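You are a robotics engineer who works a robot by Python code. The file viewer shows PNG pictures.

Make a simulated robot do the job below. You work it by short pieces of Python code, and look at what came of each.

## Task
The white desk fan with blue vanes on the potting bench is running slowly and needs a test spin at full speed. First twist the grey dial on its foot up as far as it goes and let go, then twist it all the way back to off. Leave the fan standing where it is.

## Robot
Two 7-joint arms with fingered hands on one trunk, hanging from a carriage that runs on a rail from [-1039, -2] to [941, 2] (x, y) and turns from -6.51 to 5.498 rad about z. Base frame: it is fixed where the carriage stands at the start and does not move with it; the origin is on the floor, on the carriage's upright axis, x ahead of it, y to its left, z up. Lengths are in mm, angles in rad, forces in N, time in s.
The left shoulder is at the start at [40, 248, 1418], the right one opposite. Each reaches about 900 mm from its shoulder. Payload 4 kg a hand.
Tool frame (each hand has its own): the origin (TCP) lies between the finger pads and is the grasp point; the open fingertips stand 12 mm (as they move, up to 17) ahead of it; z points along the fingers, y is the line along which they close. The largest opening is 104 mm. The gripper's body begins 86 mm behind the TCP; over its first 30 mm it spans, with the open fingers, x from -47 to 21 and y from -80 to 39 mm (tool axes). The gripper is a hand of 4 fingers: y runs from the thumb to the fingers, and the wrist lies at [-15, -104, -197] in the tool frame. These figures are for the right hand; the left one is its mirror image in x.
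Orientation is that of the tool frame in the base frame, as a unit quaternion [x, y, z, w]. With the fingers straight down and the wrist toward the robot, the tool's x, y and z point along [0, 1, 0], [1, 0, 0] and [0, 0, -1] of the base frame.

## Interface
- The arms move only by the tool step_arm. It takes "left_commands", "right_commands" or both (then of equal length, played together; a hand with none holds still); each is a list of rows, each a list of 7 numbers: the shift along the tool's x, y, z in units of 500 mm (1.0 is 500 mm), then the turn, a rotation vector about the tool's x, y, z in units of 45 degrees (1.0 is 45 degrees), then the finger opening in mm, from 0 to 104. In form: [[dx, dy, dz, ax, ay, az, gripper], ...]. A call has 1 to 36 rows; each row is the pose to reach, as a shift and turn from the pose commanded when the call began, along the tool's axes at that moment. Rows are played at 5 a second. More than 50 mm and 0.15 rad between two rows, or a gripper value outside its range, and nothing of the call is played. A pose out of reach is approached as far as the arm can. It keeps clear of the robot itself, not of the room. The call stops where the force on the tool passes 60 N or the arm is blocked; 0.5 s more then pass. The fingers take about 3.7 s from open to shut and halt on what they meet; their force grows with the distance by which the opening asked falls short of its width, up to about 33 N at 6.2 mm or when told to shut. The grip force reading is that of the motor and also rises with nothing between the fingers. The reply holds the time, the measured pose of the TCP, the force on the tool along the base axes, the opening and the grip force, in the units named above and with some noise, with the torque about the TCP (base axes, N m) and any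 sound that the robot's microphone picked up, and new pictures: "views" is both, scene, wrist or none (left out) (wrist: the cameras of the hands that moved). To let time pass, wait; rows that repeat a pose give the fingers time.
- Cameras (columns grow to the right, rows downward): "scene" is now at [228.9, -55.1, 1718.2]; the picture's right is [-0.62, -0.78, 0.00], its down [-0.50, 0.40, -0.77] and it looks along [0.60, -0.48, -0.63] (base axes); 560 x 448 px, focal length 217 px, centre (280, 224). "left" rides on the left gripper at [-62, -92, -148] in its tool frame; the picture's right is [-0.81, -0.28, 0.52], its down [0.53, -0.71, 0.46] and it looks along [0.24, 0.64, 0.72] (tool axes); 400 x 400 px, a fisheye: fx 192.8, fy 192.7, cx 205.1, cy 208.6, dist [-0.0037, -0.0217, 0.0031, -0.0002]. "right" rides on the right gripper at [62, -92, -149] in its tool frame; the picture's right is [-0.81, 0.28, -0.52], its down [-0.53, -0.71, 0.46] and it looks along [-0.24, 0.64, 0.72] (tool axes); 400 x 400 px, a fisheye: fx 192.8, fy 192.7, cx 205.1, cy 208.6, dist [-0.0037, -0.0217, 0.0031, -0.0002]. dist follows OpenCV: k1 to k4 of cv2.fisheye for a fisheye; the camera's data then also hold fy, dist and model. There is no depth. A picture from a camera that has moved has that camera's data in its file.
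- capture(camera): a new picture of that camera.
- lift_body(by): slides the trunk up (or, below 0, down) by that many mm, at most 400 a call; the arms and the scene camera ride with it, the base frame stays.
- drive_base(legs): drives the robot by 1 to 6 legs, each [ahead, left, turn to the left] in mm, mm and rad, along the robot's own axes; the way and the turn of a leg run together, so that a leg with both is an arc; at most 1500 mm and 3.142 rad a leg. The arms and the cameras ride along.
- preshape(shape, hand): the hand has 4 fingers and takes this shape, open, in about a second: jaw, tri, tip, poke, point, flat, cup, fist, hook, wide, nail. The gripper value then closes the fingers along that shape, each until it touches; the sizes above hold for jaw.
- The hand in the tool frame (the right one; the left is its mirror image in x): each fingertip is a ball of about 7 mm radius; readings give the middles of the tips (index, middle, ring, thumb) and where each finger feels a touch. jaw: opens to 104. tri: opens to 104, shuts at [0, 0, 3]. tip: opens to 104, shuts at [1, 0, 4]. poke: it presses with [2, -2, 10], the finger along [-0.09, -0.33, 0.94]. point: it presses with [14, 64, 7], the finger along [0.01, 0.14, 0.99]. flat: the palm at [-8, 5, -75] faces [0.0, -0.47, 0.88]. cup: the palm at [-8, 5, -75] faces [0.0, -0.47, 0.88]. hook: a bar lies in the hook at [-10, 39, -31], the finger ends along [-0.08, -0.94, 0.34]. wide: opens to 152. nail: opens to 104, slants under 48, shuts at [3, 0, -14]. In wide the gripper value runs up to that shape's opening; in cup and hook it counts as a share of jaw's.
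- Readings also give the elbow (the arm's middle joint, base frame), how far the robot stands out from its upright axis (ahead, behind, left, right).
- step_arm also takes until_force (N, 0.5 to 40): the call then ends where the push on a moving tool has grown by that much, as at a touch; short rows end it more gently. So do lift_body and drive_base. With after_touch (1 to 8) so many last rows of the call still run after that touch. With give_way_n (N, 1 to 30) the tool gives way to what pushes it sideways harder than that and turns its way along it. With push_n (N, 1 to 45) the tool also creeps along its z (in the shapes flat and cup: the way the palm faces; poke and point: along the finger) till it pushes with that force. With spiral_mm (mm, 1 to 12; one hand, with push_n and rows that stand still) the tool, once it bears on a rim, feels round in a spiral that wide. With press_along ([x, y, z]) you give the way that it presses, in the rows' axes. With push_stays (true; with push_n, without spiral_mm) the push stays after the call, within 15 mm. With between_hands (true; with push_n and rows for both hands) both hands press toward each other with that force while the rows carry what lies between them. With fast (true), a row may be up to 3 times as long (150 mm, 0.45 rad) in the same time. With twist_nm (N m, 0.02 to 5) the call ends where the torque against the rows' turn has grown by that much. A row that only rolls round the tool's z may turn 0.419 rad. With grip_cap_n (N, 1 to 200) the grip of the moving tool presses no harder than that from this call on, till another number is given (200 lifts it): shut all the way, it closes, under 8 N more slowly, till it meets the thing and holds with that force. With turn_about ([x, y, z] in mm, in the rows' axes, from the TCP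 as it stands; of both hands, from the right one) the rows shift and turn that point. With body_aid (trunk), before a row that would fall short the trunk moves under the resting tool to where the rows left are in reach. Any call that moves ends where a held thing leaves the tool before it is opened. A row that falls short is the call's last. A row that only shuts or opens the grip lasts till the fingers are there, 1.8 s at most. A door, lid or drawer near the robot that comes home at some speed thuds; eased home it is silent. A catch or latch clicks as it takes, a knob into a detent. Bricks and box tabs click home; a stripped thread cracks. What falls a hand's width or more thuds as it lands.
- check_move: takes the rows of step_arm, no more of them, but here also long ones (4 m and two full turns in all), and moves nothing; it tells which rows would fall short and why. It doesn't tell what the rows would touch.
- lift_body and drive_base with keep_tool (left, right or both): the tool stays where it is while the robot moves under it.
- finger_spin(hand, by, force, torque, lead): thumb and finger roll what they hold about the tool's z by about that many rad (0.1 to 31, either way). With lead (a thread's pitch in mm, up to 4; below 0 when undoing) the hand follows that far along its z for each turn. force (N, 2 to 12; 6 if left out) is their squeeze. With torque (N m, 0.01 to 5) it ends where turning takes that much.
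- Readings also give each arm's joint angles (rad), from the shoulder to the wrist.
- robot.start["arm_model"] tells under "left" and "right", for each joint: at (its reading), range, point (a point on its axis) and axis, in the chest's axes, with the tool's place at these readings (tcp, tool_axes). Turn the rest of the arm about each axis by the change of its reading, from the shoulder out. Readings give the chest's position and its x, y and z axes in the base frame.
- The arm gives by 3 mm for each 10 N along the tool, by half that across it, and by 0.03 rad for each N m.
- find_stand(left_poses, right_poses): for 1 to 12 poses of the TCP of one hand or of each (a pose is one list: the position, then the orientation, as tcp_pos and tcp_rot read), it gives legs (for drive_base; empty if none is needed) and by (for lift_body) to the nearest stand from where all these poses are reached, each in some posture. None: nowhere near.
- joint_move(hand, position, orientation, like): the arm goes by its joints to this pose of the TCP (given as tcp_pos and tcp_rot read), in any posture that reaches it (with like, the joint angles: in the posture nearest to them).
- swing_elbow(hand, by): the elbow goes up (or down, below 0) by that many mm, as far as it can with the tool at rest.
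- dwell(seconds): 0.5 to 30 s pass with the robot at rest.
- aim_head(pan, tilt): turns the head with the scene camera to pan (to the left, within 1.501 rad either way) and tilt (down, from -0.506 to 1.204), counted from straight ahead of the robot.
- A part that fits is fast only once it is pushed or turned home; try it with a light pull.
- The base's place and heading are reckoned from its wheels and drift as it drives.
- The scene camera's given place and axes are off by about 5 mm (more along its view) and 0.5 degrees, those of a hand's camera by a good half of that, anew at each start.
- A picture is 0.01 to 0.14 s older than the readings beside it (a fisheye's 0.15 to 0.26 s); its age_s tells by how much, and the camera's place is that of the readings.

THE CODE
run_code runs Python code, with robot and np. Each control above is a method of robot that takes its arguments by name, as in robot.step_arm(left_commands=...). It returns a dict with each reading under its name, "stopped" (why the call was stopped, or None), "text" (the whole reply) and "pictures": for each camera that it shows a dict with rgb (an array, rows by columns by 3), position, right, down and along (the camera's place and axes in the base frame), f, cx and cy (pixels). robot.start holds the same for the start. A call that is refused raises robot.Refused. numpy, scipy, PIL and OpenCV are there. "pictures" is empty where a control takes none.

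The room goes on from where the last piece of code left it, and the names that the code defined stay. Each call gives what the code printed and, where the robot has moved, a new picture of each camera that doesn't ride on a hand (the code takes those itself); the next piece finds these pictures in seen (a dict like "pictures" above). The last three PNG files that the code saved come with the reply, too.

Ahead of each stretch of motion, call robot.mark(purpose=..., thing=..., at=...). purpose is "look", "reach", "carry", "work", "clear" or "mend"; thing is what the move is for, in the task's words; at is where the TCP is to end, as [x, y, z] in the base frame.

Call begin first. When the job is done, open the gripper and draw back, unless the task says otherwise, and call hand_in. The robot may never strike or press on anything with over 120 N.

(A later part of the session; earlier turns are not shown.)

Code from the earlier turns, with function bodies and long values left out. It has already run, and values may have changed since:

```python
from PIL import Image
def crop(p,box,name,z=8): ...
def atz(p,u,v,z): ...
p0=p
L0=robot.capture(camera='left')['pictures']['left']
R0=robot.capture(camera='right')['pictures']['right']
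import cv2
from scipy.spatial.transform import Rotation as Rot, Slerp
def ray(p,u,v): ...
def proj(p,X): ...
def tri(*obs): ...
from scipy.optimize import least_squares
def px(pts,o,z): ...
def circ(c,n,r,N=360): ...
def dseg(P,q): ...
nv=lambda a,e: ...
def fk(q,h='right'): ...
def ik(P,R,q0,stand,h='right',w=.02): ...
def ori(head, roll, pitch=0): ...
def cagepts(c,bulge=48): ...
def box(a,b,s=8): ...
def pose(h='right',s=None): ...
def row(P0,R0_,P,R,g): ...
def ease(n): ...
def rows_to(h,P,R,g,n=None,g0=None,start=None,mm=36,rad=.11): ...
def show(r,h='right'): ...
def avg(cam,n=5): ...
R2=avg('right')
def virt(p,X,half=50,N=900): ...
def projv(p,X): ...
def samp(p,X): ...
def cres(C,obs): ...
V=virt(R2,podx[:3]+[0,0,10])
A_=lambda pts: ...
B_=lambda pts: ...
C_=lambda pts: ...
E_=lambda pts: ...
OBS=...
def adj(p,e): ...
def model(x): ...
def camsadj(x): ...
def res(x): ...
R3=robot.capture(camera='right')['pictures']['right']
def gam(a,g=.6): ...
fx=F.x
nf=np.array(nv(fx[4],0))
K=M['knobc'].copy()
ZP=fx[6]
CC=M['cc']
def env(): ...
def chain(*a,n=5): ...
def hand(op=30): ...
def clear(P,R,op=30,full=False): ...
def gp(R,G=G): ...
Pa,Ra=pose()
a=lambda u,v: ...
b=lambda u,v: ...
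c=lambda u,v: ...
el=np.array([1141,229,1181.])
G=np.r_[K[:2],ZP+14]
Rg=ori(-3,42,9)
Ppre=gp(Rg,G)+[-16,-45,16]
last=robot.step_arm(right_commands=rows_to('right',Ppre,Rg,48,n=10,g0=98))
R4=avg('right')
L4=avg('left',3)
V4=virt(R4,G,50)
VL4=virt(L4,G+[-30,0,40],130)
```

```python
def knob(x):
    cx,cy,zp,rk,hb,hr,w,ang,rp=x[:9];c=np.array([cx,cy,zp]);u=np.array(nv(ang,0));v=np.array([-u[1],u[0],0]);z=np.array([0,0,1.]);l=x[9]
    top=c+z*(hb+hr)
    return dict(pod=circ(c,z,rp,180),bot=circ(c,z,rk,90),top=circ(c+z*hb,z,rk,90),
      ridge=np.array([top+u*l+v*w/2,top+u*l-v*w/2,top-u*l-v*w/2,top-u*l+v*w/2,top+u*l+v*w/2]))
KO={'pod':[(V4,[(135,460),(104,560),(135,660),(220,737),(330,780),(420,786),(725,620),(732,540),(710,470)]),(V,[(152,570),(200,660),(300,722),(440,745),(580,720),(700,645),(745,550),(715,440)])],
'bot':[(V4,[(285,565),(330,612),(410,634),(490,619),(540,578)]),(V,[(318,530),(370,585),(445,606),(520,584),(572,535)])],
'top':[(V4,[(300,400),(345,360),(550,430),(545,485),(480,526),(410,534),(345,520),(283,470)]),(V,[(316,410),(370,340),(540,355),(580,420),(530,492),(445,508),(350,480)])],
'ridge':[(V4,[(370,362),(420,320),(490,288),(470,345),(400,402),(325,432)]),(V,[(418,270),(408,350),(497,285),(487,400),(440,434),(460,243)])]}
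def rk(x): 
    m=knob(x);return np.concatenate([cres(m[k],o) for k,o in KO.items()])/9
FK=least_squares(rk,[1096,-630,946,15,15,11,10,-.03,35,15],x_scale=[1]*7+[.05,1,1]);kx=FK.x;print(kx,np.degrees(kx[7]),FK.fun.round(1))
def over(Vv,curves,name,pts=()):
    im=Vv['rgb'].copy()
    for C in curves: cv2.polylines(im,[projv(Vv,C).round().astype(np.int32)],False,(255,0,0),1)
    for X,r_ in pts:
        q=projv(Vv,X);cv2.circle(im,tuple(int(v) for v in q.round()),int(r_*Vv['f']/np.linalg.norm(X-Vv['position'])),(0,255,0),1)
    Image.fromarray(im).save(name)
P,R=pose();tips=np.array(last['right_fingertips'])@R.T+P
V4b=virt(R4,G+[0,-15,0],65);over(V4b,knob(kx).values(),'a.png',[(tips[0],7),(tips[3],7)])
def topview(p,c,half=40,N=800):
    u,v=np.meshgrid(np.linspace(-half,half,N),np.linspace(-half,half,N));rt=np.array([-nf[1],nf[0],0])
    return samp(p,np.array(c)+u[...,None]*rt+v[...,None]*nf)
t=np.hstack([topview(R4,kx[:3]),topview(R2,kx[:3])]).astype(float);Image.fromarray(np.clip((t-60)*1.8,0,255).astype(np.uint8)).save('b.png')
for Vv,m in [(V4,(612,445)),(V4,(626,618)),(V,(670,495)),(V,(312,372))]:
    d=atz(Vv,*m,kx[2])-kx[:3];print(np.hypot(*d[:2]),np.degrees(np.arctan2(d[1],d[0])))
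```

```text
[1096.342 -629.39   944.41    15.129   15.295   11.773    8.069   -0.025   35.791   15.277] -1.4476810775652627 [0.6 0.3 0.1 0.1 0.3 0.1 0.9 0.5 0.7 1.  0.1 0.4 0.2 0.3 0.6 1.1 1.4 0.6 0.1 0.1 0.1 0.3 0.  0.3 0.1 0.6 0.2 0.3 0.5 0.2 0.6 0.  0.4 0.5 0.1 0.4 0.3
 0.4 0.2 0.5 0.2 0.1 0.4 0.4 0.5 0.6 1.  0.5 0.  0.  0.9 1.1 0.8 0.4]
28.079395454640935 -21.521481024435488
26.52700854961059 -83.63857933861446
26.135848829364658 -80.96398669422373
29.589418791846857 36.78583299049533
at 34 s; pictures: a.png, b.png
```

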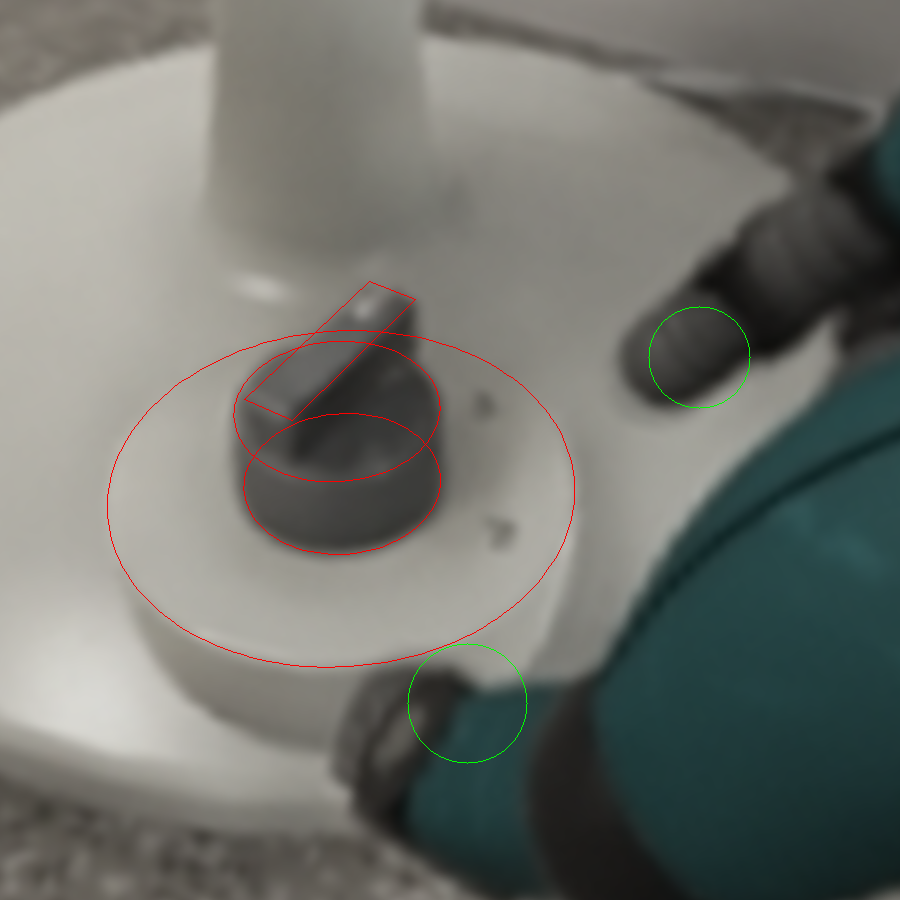

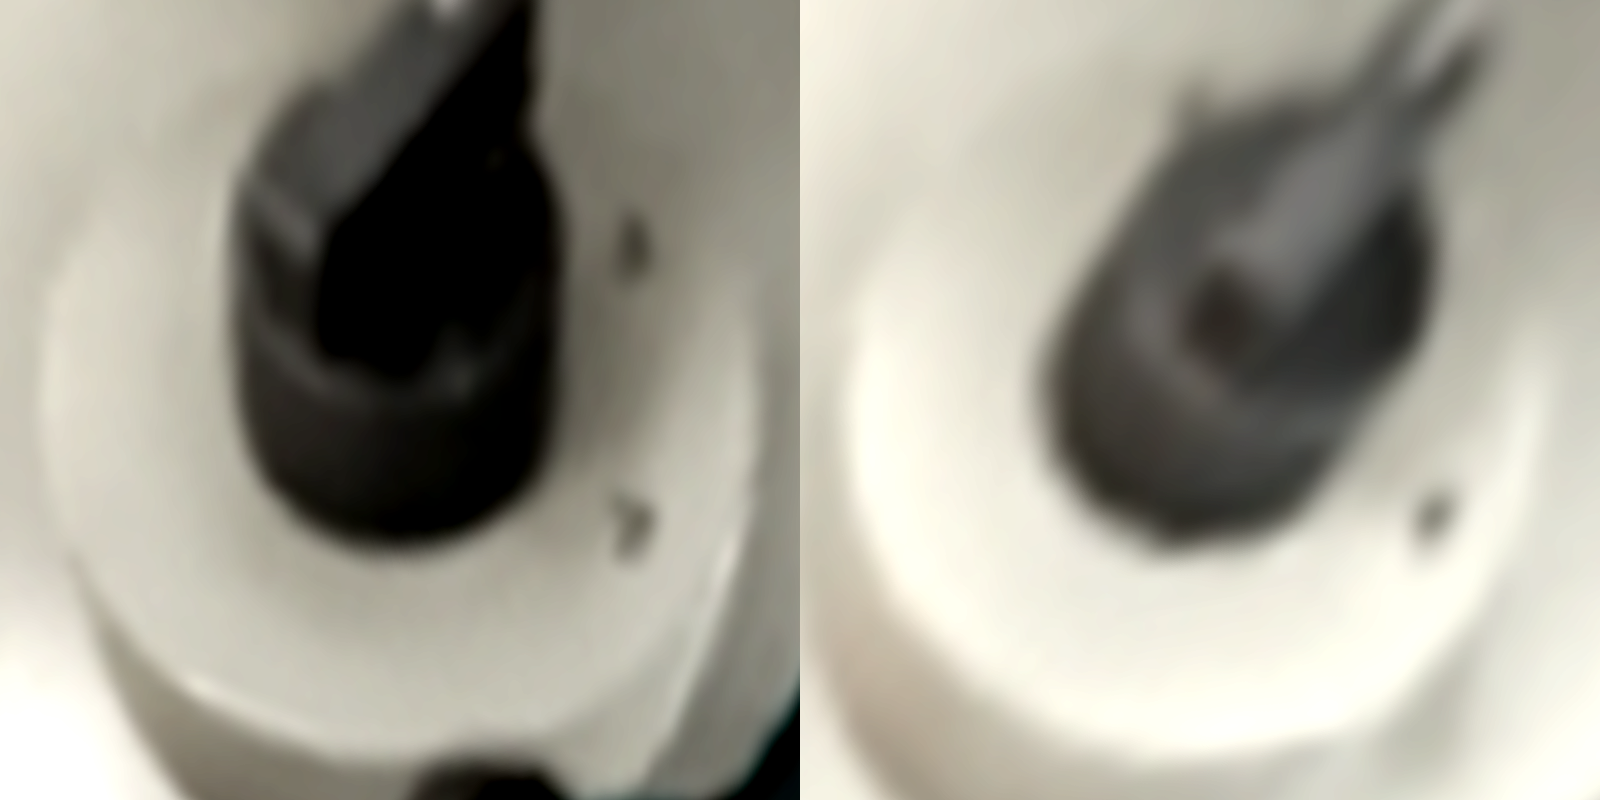

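```python
def toolcam(p,P,R):
    q=dict(p);q['position']=R.T@(p['position']-P)
    for k in('right','down','along'):q[k]=R.T@p[k]
    return q
TC=toolcam(R4,P,R);print(TC['position'],TC['right'],TC['down'],TC['along'])
sets=[(R0,[[5.6,58,2.7],[0,-58.7,2]]),(R2,[[6.2,41.6,3.8],[-.1,-41.8,2.6]]),(R3,[[.1,58.5,2.4],[.1,-59,2.1]]),(R4,[[.6,29.6,4.5],[-.2,-29.5,3.6]])]
tiles=[];TV=[]
for j in (0,1):
    rowi=[]
    for p,tp in sets:
        q=dict(TC);q['rgb']=p['rgb'];uv=projv(q,tp[j]);Z=10
        u,v=np.meshgrid((np.arange(400)-200)/Z+uv[0],(np.arange(400)-200)/Z+uv[1])
        im=gam(cv2.remap(p['rgb'],u.astype(np.float32),v.astype(np.float32),cv2.INTER_LANCZOS4),.7).copy()
        rr=7*192.8/np.linalg.norm(np.array(tp[j])-TC['position'])*Z;cv2.circle(im,(200,200),int(rr),(0,255,0),1);rowi.append(im);print(uv.round(1),rr.round())
    tiles.append(np.hstack(rowi))
Image.fromarray(np.vstack(tiles)).save('a.png')
```

```text
[  62.446  -93.698 -148.406] [-0.81   0.275 -0.519] [-0.534 -0.713  0.455] [-0.245  0.645  0.724]
[213.2 200.6] 61.0
[208.5 211.1] 64.0
[217.2 202.8] 60.0
[209.4 222.2] 66.0
[183.6 300.9] 81.0
[189.5 283.5] 79.0
[183.3 301.1] 81.0
[193.4 271.7] 76.0
at 34 s; pictures: a.png
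```

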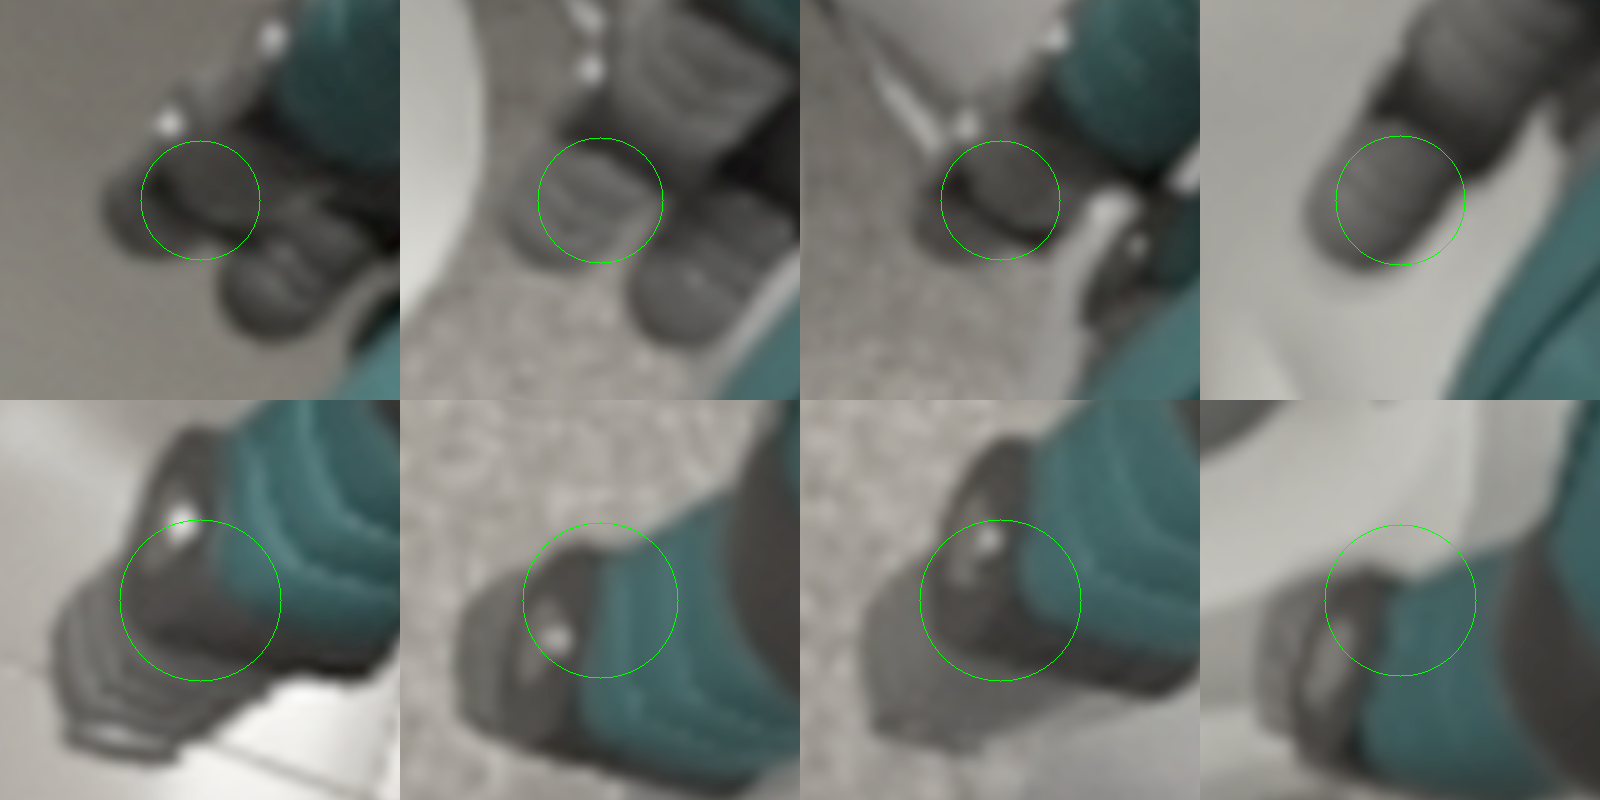

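```python
TCm=np.array([TC['right'],TC['down'],TC['along']])
def fixcam(p,e,base=None):
    # e: mount error in the hand camera's own axes; base: the real picture of which p is a virtual view
    b=base or p;Rc=np.array([b['right'],b['down'],b['along']]).T
    return adj(p,np.r_[Rc@e[:3],Rc@e[3:6]])
tipobs=[(tp[0],projv(TC,tp[0])+o,1.2) for (p,tp),o in zip(sets,[(-4,.3),(-3.6,1.2),(-3,.8),(-3.3,1)])]+[(tp[1],projv(TC,tp[1])+o,3.5) for (p,tp),o in zip(sets,[(-6.5,6),(-6.3,5.5),(-5.8,6),(-6.5,5.5)])]
def rk2(x):
    m=knob(x);e=x[10:16];Va,Vb=fixcam(V4,e,R4),fixcam(V,e,R2)
    out=np.concatenate([cres(m[k],[(Va,o[0][1]),(Vb,o[1][1])]) for k,o in KO.items()])/9/.7
    t=fixcam(TC,e);out=np.r_[out,np.concatenate([(projv(t,X)-uv)/s/2 for X,uv,s in tipobs]),e[:3]/.005,e[3:]/3]
    return out
F2=least_squares(rk2,np.r_[kx,np.zeros(6)],x_scale=[1]*7+[.05,1,1]+[.005]*3+[3]*3);k2=F2.x[:10];EC=F2.x[10:];print(k2,np.degrees(k2[7]),EC)
for nm,X,uv in [('index',tips[0],(302,408)),('thumb',tips[3],(505,445)),('knob',k2[:3]+[0,0,12],(329,549))]: print(nm,(np.array(uv)-projv(VL4,X))/3.46)
over(VL4,knob(k2).values(),'a.png',[(tips[0],7),(tips[3],7)])
rim4=[(fixcam(R4,EC),px([(45,275),(100,318),(190,338),(290,326),(380,285),(450,222),(492,150),(500,80)],(0,0),2)),(fixcam(R2,EC),OBS['rim'][0][1])]
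f=least_squares(lambda x:cres(circ(x[:3],nv(x[3],x[4]),x[5]),rim4),np.r_[CC,fx[4],0,132],x_scale=[10,10,10,.1,.1,10],loss='soft_l1');print('cage',f.x,np.round(f.fun,1))
```

```text
[1098.222 -632.855  945.086   14.853   15.101   11.511    7.912   -0.026   35.114   14.945] -1.5145165601007207 [-0.004  0.002 -0.003  2.184 -1.276  5.37 ]
index [-7.45  -1.033]
thumb [-2.651 -1.671]
knob [-6.414 -2.658]
cage [1117.874 -617.373 1175.421   -2.549    0.038  129.397] [0.3 0.5 1.9 1.4 0.6 0.1 1.  0.2 0.4 0.3 0.2 0.2 0.2 1.6 2.2 1.4 0.3 0.7 0.7 0.8 0.1 0.6]
at 34 s; pictures: a.png
```

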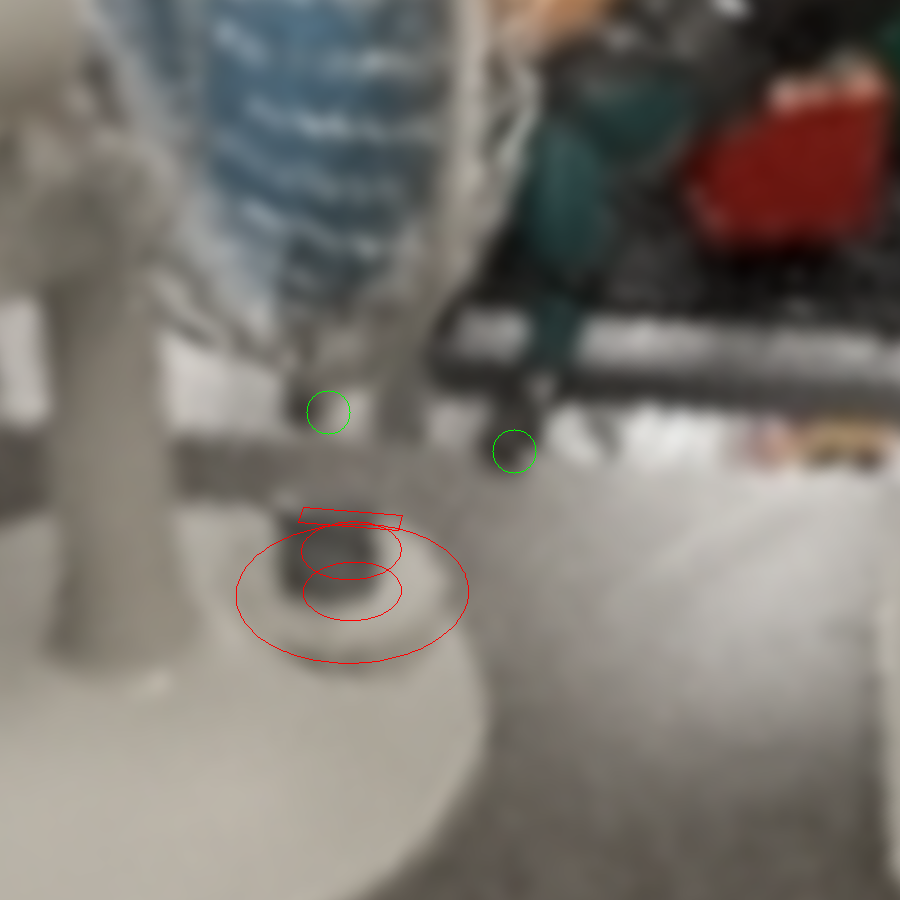

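```python
G=np.array([1098.5,-632.8,960.5]);ZP=945.5;K[:2]=G[:2];E=env()
def gp(R,G_=None): return (G if G_ is None else G_)-R@[0,0,4]
Rg=ori(-2,42,9);Pg=gp(Rg);Pa,Ra=pose();rv=Rot.from_matrix(Ra.T@Rg).as_rotvec();Pc=Pg+[0,-26,5]
rows=[row(Pa,Ra,(1-s)**2*Pa+2*s*(1-s)*Pc+s*s*Pg,Ra@Rot.from_rotvec(rv*s).as_matrix(),48) for s in ease(8)]
print(clear(Pg,Rg,48))
robot.mark(purpose='reach',thing='grey dial on the fan',at=[float(v) for v in Pg])
last=robot.step_arm(right_commands=rows,until_force=4);show(last);print(Pg)
def look(n=3,ang=None,half=55):
    global Rn,Vn,Ln,VLn
    Rn=fixcam(avg('right',n),EC);Ln=avg('left',2);P,R=pose();tp=np.array(last['right_fingertips'])@R.T+P
    kk=k2.copy()
    if ang is not None: kk[7]=np.radians(ang)
    Vn=virt(Rn,G,half);m=knob(kk);over(Vn,[m['pod'],m['ridge']],'a.png',[(tp[0],7),(tp[3],7)])
    VLn=virt(Ln,G+[-30,0,30],110);Image.fromarray(VLn['rgb']).save('b.png');crop(Rn,(0,0,400,400),'c.png',2)
look()
```

```text
[('palm/cage', 17), ('curl/foot', 17), ('thumb/foot', 18)]
stopped: None
clock: 36.2
right_tcp_pos: [1097.9, -637.3, 962.9]
right_tcp_rot: [0.65, 0.667, 0.307, -0.196]
right_ft_force: [1.0, -0.9, 1.1]
right_wrist_torque: [0.04, 0.02, -0.02]
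right_gripper_width: 47.3
right_gripper_force: 0.2
right_shape: tip
right_fingertips: [[0.0, 30.0, 3.6], [-8.7, -4.1, -47.3], [-25.7, -6.5, -55.1], [-0.7, -30.5, 3.6]]
right_touch: [-, -, -, [-5.2, -34.1, 12.3]]
right_joint angles: [0.78, 1.175, -1.618, 0.759, 0.089, 1.171, 1.789]
right_elbow: [811.9, -553.1, 1310.0]
right joints allow a turn about the tool's z of: [0.873, -0.175]
trunk travel left (down, up): [-620.0, 143.0]
robot x, y, heading: [814.7, -0.0, -0.276]
stands out: [496.0, 94.0, 389.0, 762.0]
chest position: [817.1, 0.7, 1419.2]
chest axes: [[0.9625, -0.2715, 0.0], [0.2715, 0.9625, -0.0002], [0.0, 0.0002, 1.0]]
head pan, tilt: [-1.0, 1.08]
[1097.942 -635.459  963.436]
at 37 s; pictures: scene, a.png, b.png, c.png
```

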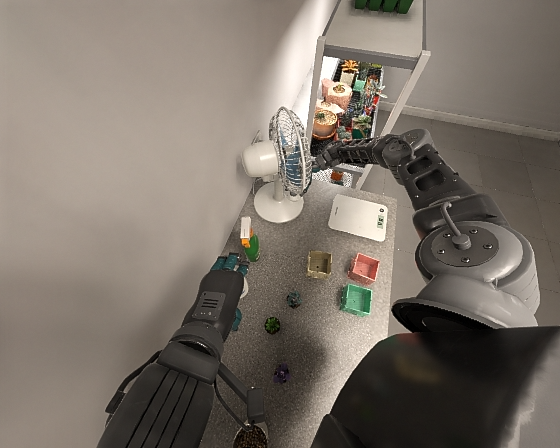

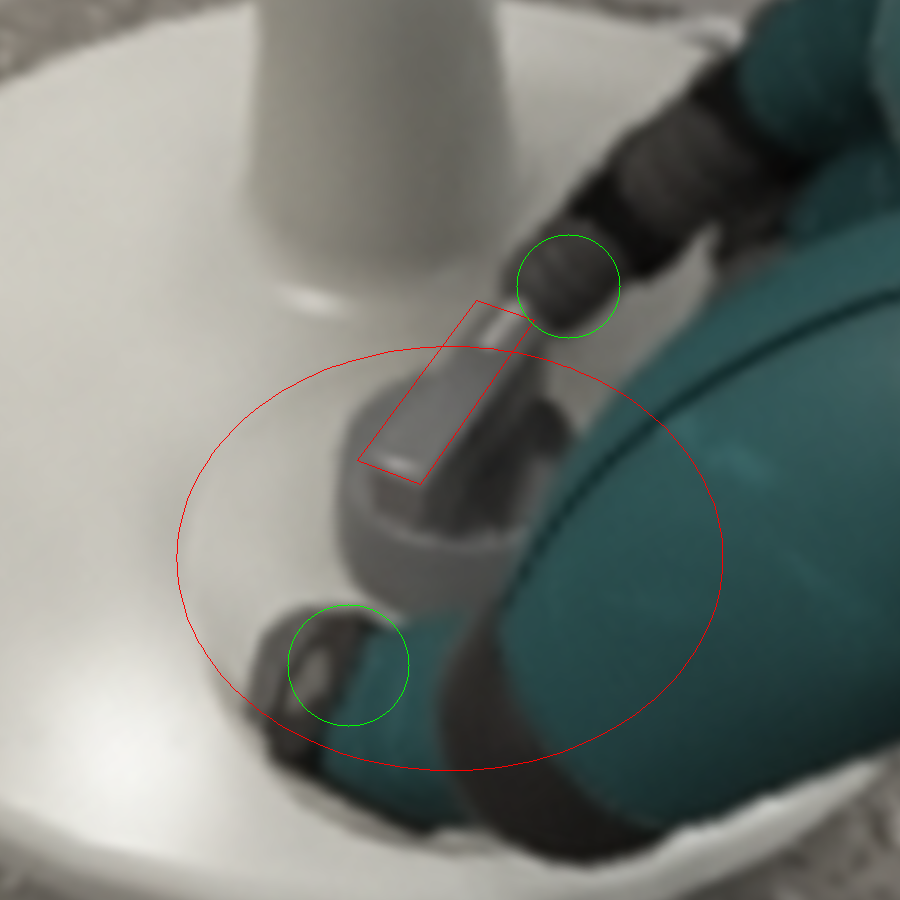

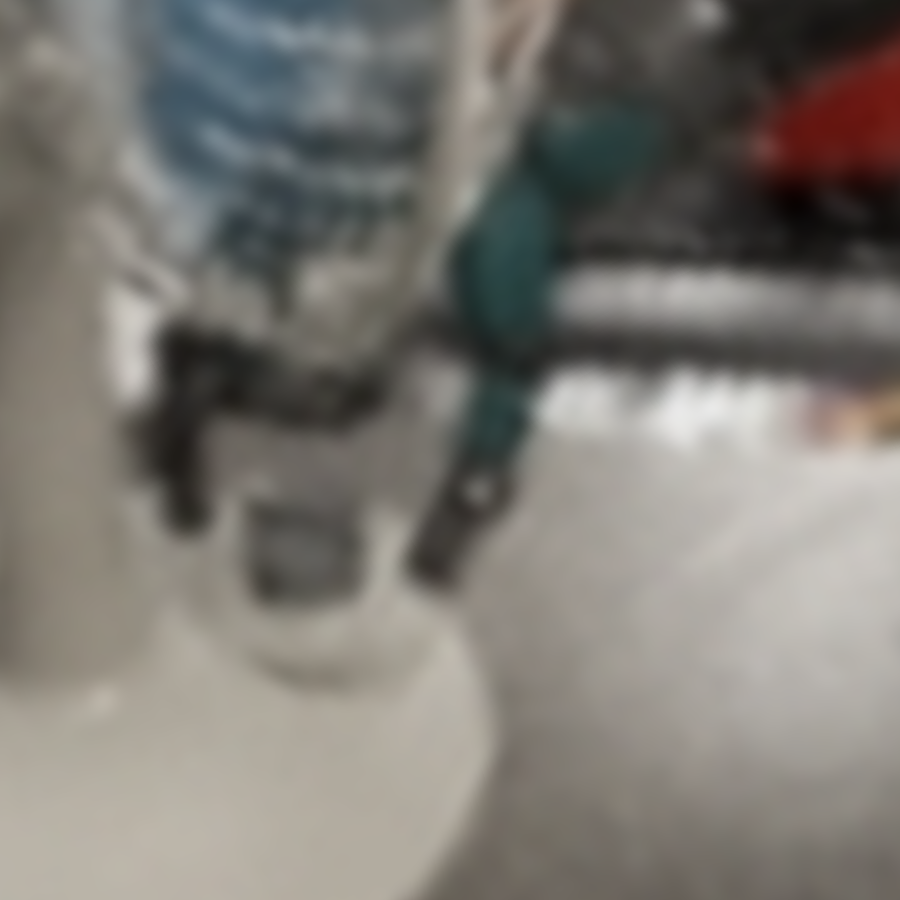

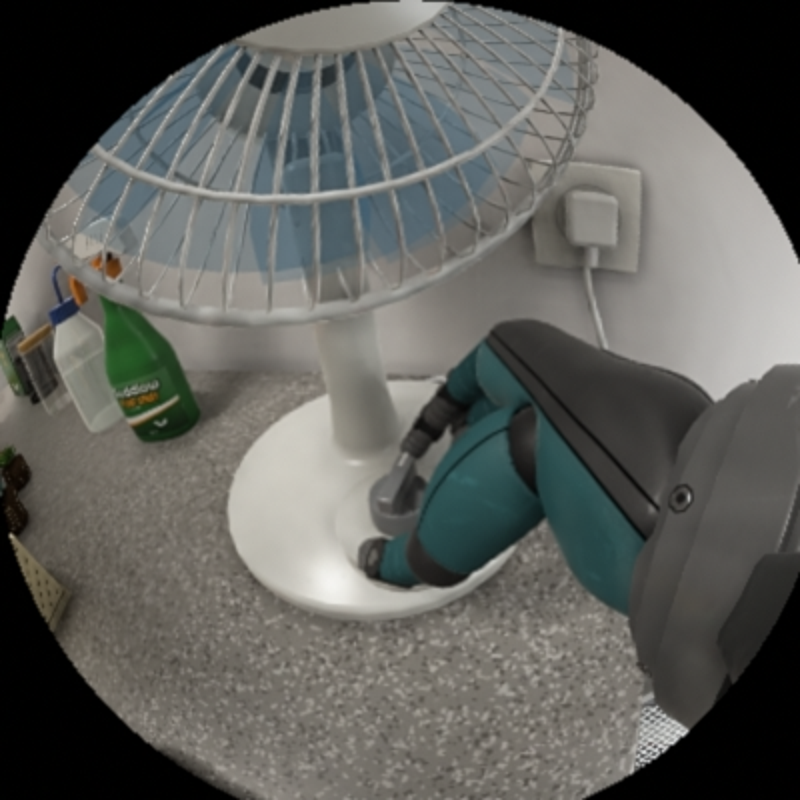

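```python
def gp(R,G_=None): return (G if G_ is None else G_)-R@[0,0,6]
Pa,Ra=pose();Pg=Pa+[-.3,.4,2.5]
robot.mark(purpose='reach',thing='grey dial on the fan',at=[float(v) for v in Pg])
last=robot.step_arm(right_commands=[row(Pa,Ra,Pg,Ra,44),row(Pa,Ra,Pg,Ra,20)],grip_cap_n=12);show(last)
look()
```

```text
stopped: None
clock: 38.8
right_tcp_pos: [1098.1, -635.1, 965.8]
right_tcp_rot: [0.65, 0.667, 0.307, -0.196]
right_ft_force: [2.2, 0.4, 0.3]
right_wrist_torque: [0.0, 0.02, 0.0]
right_gripper_width: 30.0
right_gripper_force: 11.5
right_shape: tip
right_fingertips: [[1.2, 20.7, 3.8], [-9.2, -3.8, -55.7], [-25.1, -6.1, -62.0], [0.3, -20.0, 2.0]]
right_touch: [[1.0, 16.6, 3.1], -, -, [0.1, -13.6, 1.8]]
right_joint angles: [0.784, 1.185, -1.618, 0.777, 0.086, 1.162, 1.792]
right_elbow: [808.4, -555.2, 1312.3]
right joints allow a turn about the tool's z of: [0.873, -0.175]
trunk travel left (down, up): [-620.0, 143.0]
robot x, y, heading: [814.7, -0.0, -0.274]
stands out: [494.0, 94.0, 389.0, 761.0]
chest position: [817.2, 1.6, 1419.2]
chest axes: [[0.9625, -0.2714, 0.0003], [0.2714, 0.9625, 0.0001], [-0.0003, -0.0001, 1.0]]
head pan, tilt: [-1.0, 1.08]
at 40 s; pictures: scene, a.png, b.png, c.png
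```

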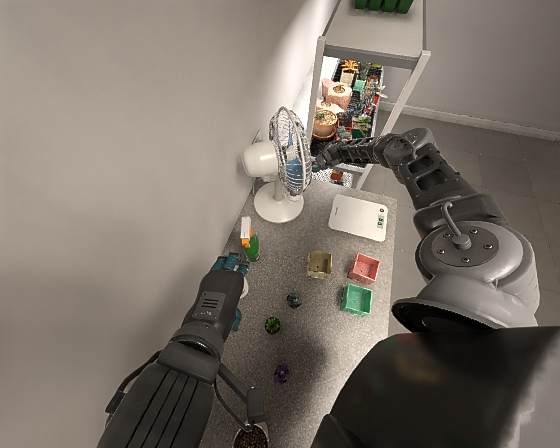

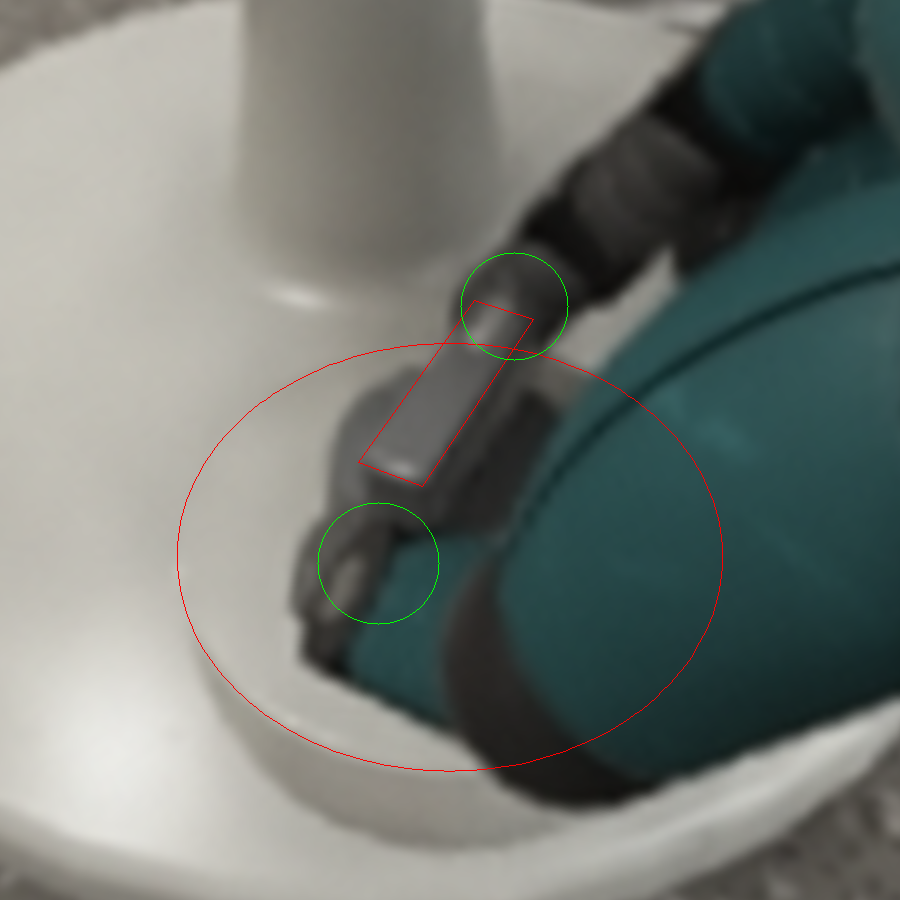

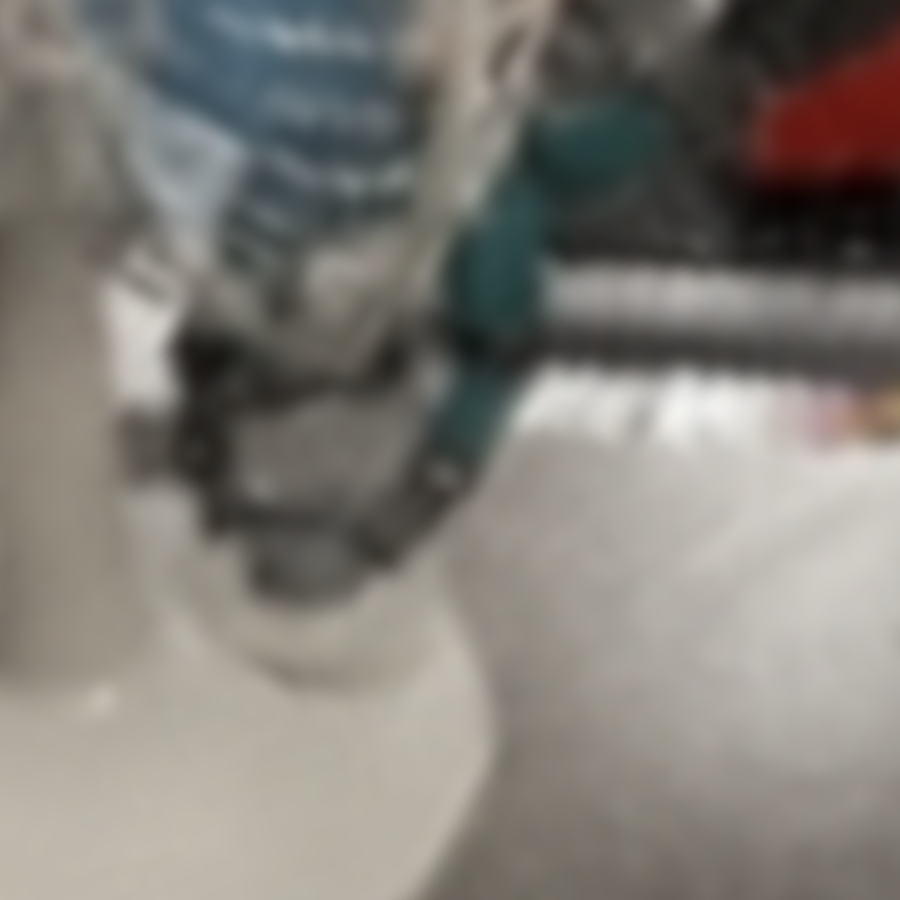

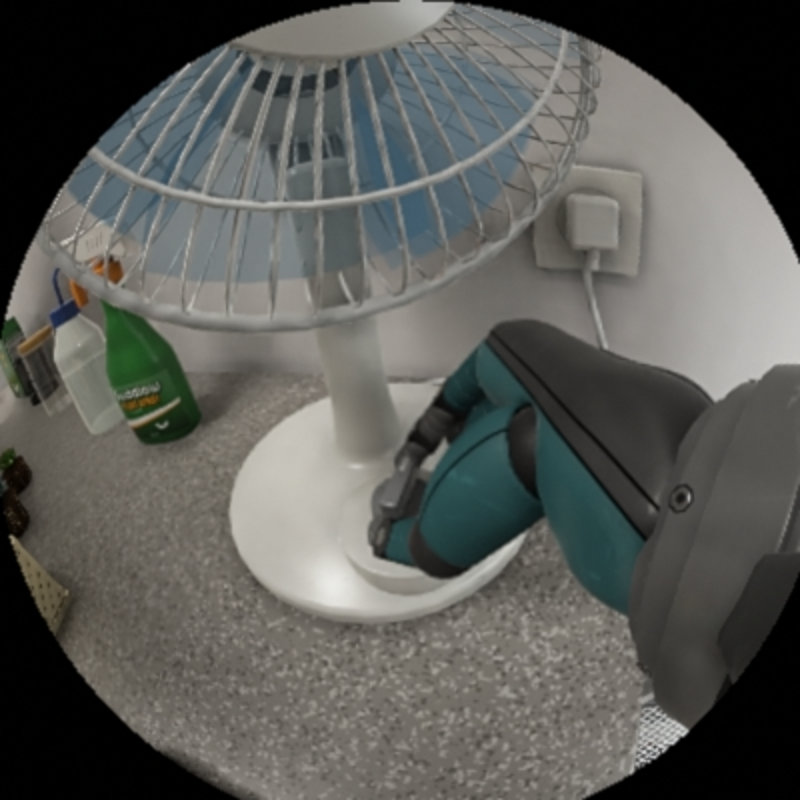

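```python
def angles(R):
    y=R[:,1];hd=np.degrees(np.arctan2(y[1],y[0]));pit=np.degrees(np.arcsin(y[2]))
    Q=ori(hd,0,pit).T@R;return hd,np.degrees(Rot.from_matrix(Q).as_rotvec()[1]),pit
def turn_rows(A,hd1,ro1,g=20,step=4.5,pit1=None):
    Pa,Ra=pose();hd0,ro0,pit=angles(Ra);c=Ra.T@(A-Pa);n=max(2,int(np.ceil(abs(hd1-hd0)/step)));rows=[];cl=[]
    pit1=pit if pit1 is None else pit1
    for s in np.arange(1,n+1)/n:
        Rn_=ori(hd0+(hd1-hd0)*s,ro0+(ro1-ro0)*s,pit+(pit1-pit)*s);Pn=A-Rn_@c;rows.append(row(Pa,Ra,Pn,Rn_,g));cl.append(clear(Pn,Rn_)[0])
    print('least clearance',min(cl,key=lambda a:a[1]));return rows,Pn
AX=np.array([1099.2,-632.4,964.5]);print(angles(pose()[1]))
rows,Pn=turn_rows(AX,-56,50)
robot.mark(purpose='work',thing='grey dial: twist up to full speed',at=[float(v) for v in Pn])
last=robot.step_arm(right_commands=rows,twist_nm=0.18);show(last);print(angles(pose()[1]),Pn)
look(ang=angles(pose()[1])[0])
```

```text
(np.float64(-1.939824279346789), np.float64(41.95757388770718), np.float64(8.901116868222251))
least clearance ('curl/foot', 14)
stopped: None
clock: 42.8
right_tcp_pos: [1097.0, -634.0, 964.5]
right_tcp_rot: [0.854, 0.294, 0.425, -0.054]
right_ft_force: [4.5, -0.7, 0.0]
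right_wrist_torque: [-0.03, -0.01, -0.01]
right_gripper_width: 28.8
right_gripper_force: 11.7
right_shape: tip
right_fingertips: [[1.2, 20.7, 3.8], [-9.2, -3.5, -59.2], [-24.1, -4.9, -66.0], [0.0, -19.4, 2.1]]
right_touch: [[0.7, 16.6, 3.5], -, -, [0.0, -13.4, 2.1]]
right_joint angles: [0.379, 1.484, -1.415, 1.541, 1.59, 0.613, 0.908]
right_elbow: [725.4, -564.7, 1364.5]
right joints allow a turn about the tool's z of: [0.524, -1.745]
trunk travel left (down, up): [-620.0, 143.0]
robot x, y, heading: [814.7, -0.0, -0.274]
stands out: [473.0, 94.0, 389.0, 642.0]
chest position: [817.4, 1.6, 1419.2]
chest axes: [[0.9625, -0.2714, 0.0005], [0.2714, 0.9625, 0.0002], [-0.0005, 0.0, 1.0]]
head pan, tilt: [-1.0, 1.08]
heard: click
(np.float64(-56.26197491975728), np.float64(50.15721288852709), np.float64(9.078036799135639)) [1096.258 -633.243  965.408]
at 44 s; pictures: scene, a.png, b.png, c.png
```

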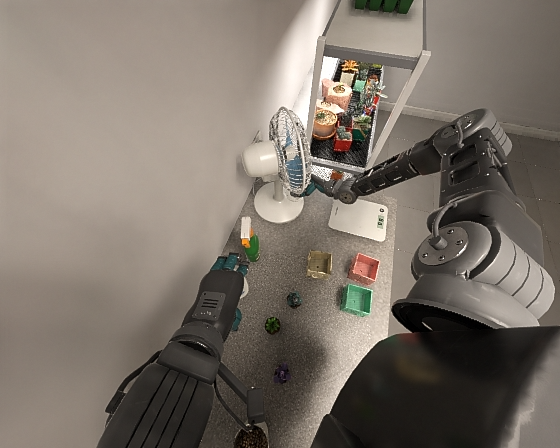

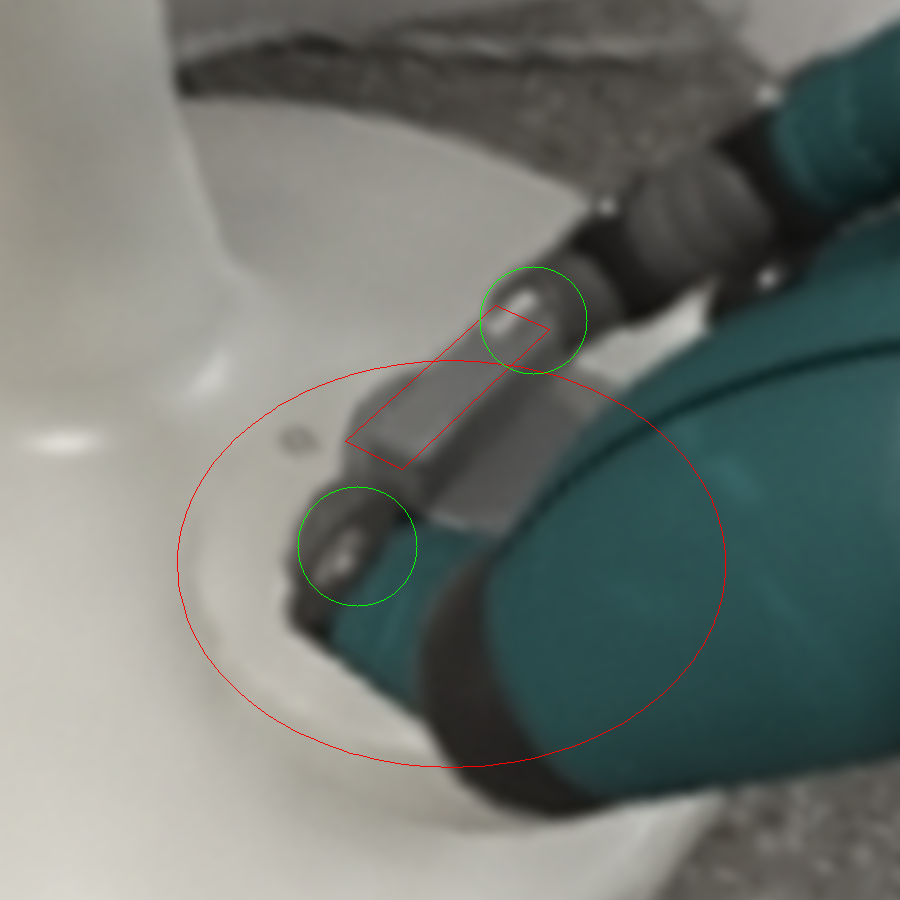

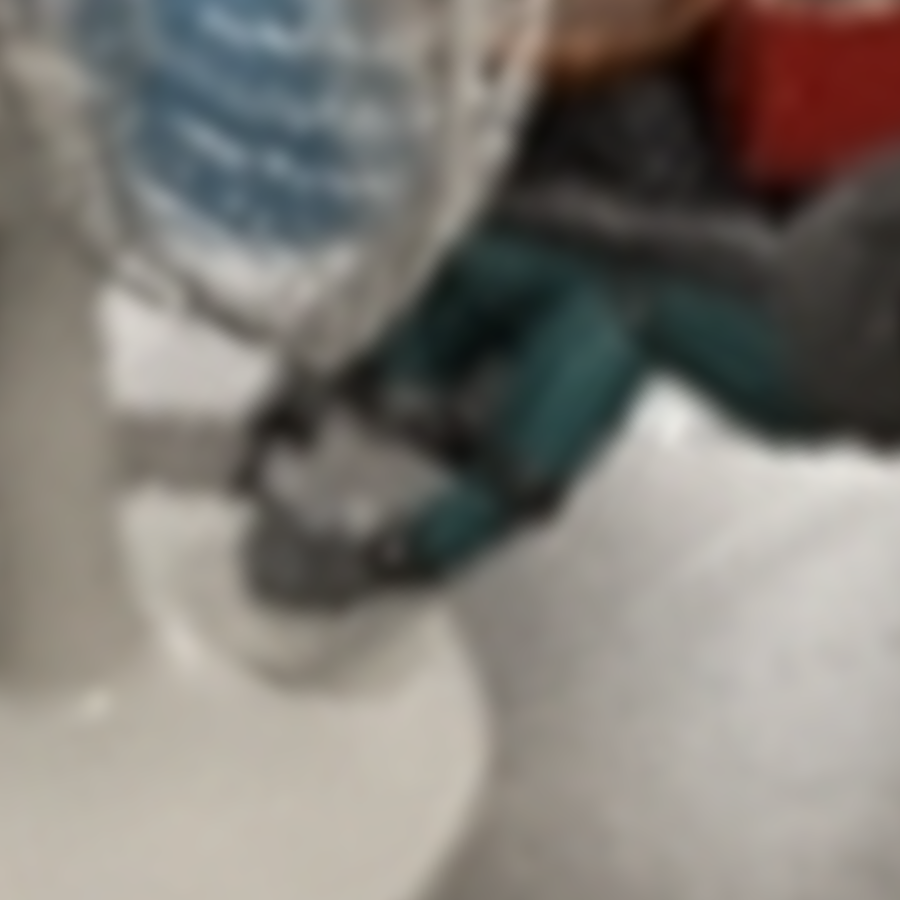

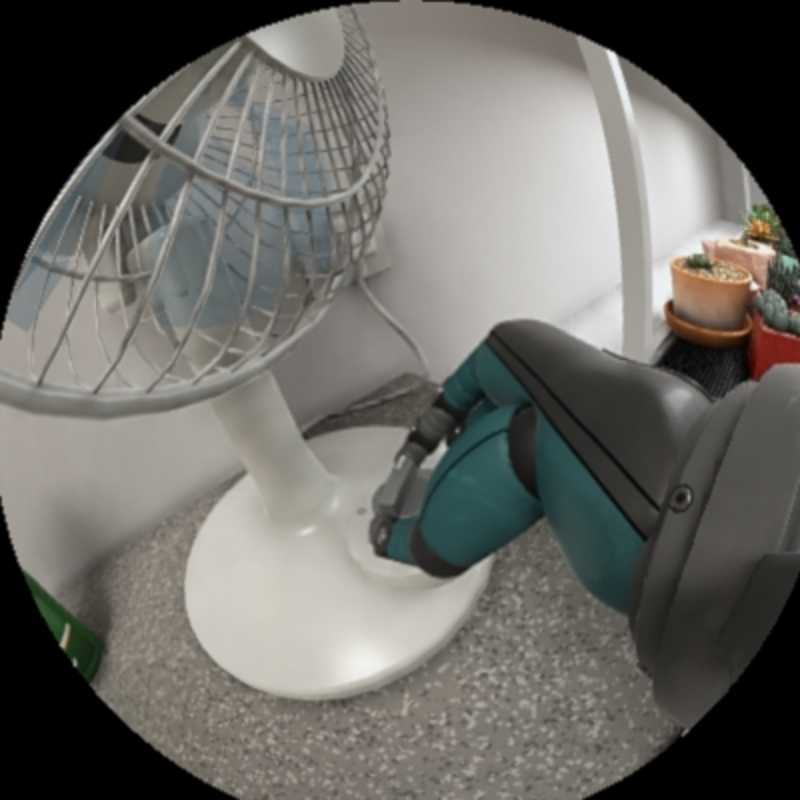

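```python
def turn_rows(A,hd1,ro1,g=20,step=4.5,pit1=None,shift=(0,0,0)):
    Pa,Ra=pose();hd0,ro0,pit=angles(Ra);c=Ra.T@(A-Pa);n=max(2,int(np.ceil(abs(hd1-hd0)/step)));rows=[];cl=[]
    pit1=pit if pit1 is None else pit1
    for s in np.arange(1,n+1)/n:
        Rn_=ori(hd0+(hd1-hd0)*s,ro0+(ro1-ro0)*s,pit+(pit1-pit)*s);Pn=A-Rn_@c+np.array(shift)*min(1,2*s);rows.append(row(Pa,Ra,Pn,Rn_,g));cl.append(clear(Pn,Rn_))
    print('least clearance',min(cl,key=lambda a:a[0][1]),cl[-1]);return rows,Pn
AX=np.array([1099.8,-632.8,963.5])
rows,Pn=turn_rows(AX,-94,54,step=3,shift=(.7,0,0))
robot.mark(purpose='work',thing='grey dial: twist up to full speed',at=[float(v) for v in Pn])
last=robot.step_arm(right_commands=rows,twist_nm=0.14);show(last);print(angles(pose()[1]),Pn)
look(ang=angles(pose()[1])[0])
```

```text
least clearance [('curl/foot', 10), ('thumb/foot', 15), ('cam/cage', 23)] [('curl/foot', 10), ('thumb/foot', 15), ('cam/cage', 17)]
stopped: stopped in row 13 (right hand): the torque grew by the amount asked; the commanded pose is now the measured one
clock: 47.1
right_tcp_pos: [1097.3, -633.2, 964.6]
right_tcp_rot: [0.888, 0.015, 0.451, 0.081]
right_ft_force: [2.0, -1.4, 0.1]
right_wrist_torque: [0.05, 0.04, 0.11]
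right_gripper_width: 28.6
right_gripper_force: 11.7
right_shape: tip
right_fingertips: [[1.2, 20.7, 3.8], [-9.2, -3.5, -59.2], [-24.9, -4.6, -66.0], [-1.4, -18.3, 1.5]]
right_touch: [[0.8, 16.9, 3.0], -, -, [-0.7, -13.9, 2.4]]
right_joint angles: [0.428, 1.393, -1.466, 1.789, 2.546, 1.084, 0.319]
right_elbow: [741.8, -557.0, 1342.4]
right joints allow a turn about the tool's z of: [0.349, -5.236]
trunk travel left (down, up): [-621.0, 142.0]
robot x, y, heading: [814.7, -0.0, -0.276]
stands out: [463.0, 94.0, 389.0, 627.0]
chest position: [817.3, 1.4, 1419.4]
chest axes: [[0.9624, -0.2715, 0.0005], [0.2715, 0.9624, -0.0001], [-0.0004, 0.0002, 1.0]]
head pan, tilt: [-1.0, 1.08]
heard: click
stopped in row 13 (right hand): the torque grew by the amount asked; the commanded pose is now the measured one
(np.float64(-92.69785758693683), np.float64(54.06441878248694), np.float64(9.066805344878652)) [1097.484 -632.063  964.299]
at 48 s; pictures: scene, a.png, b.png, c.png
```

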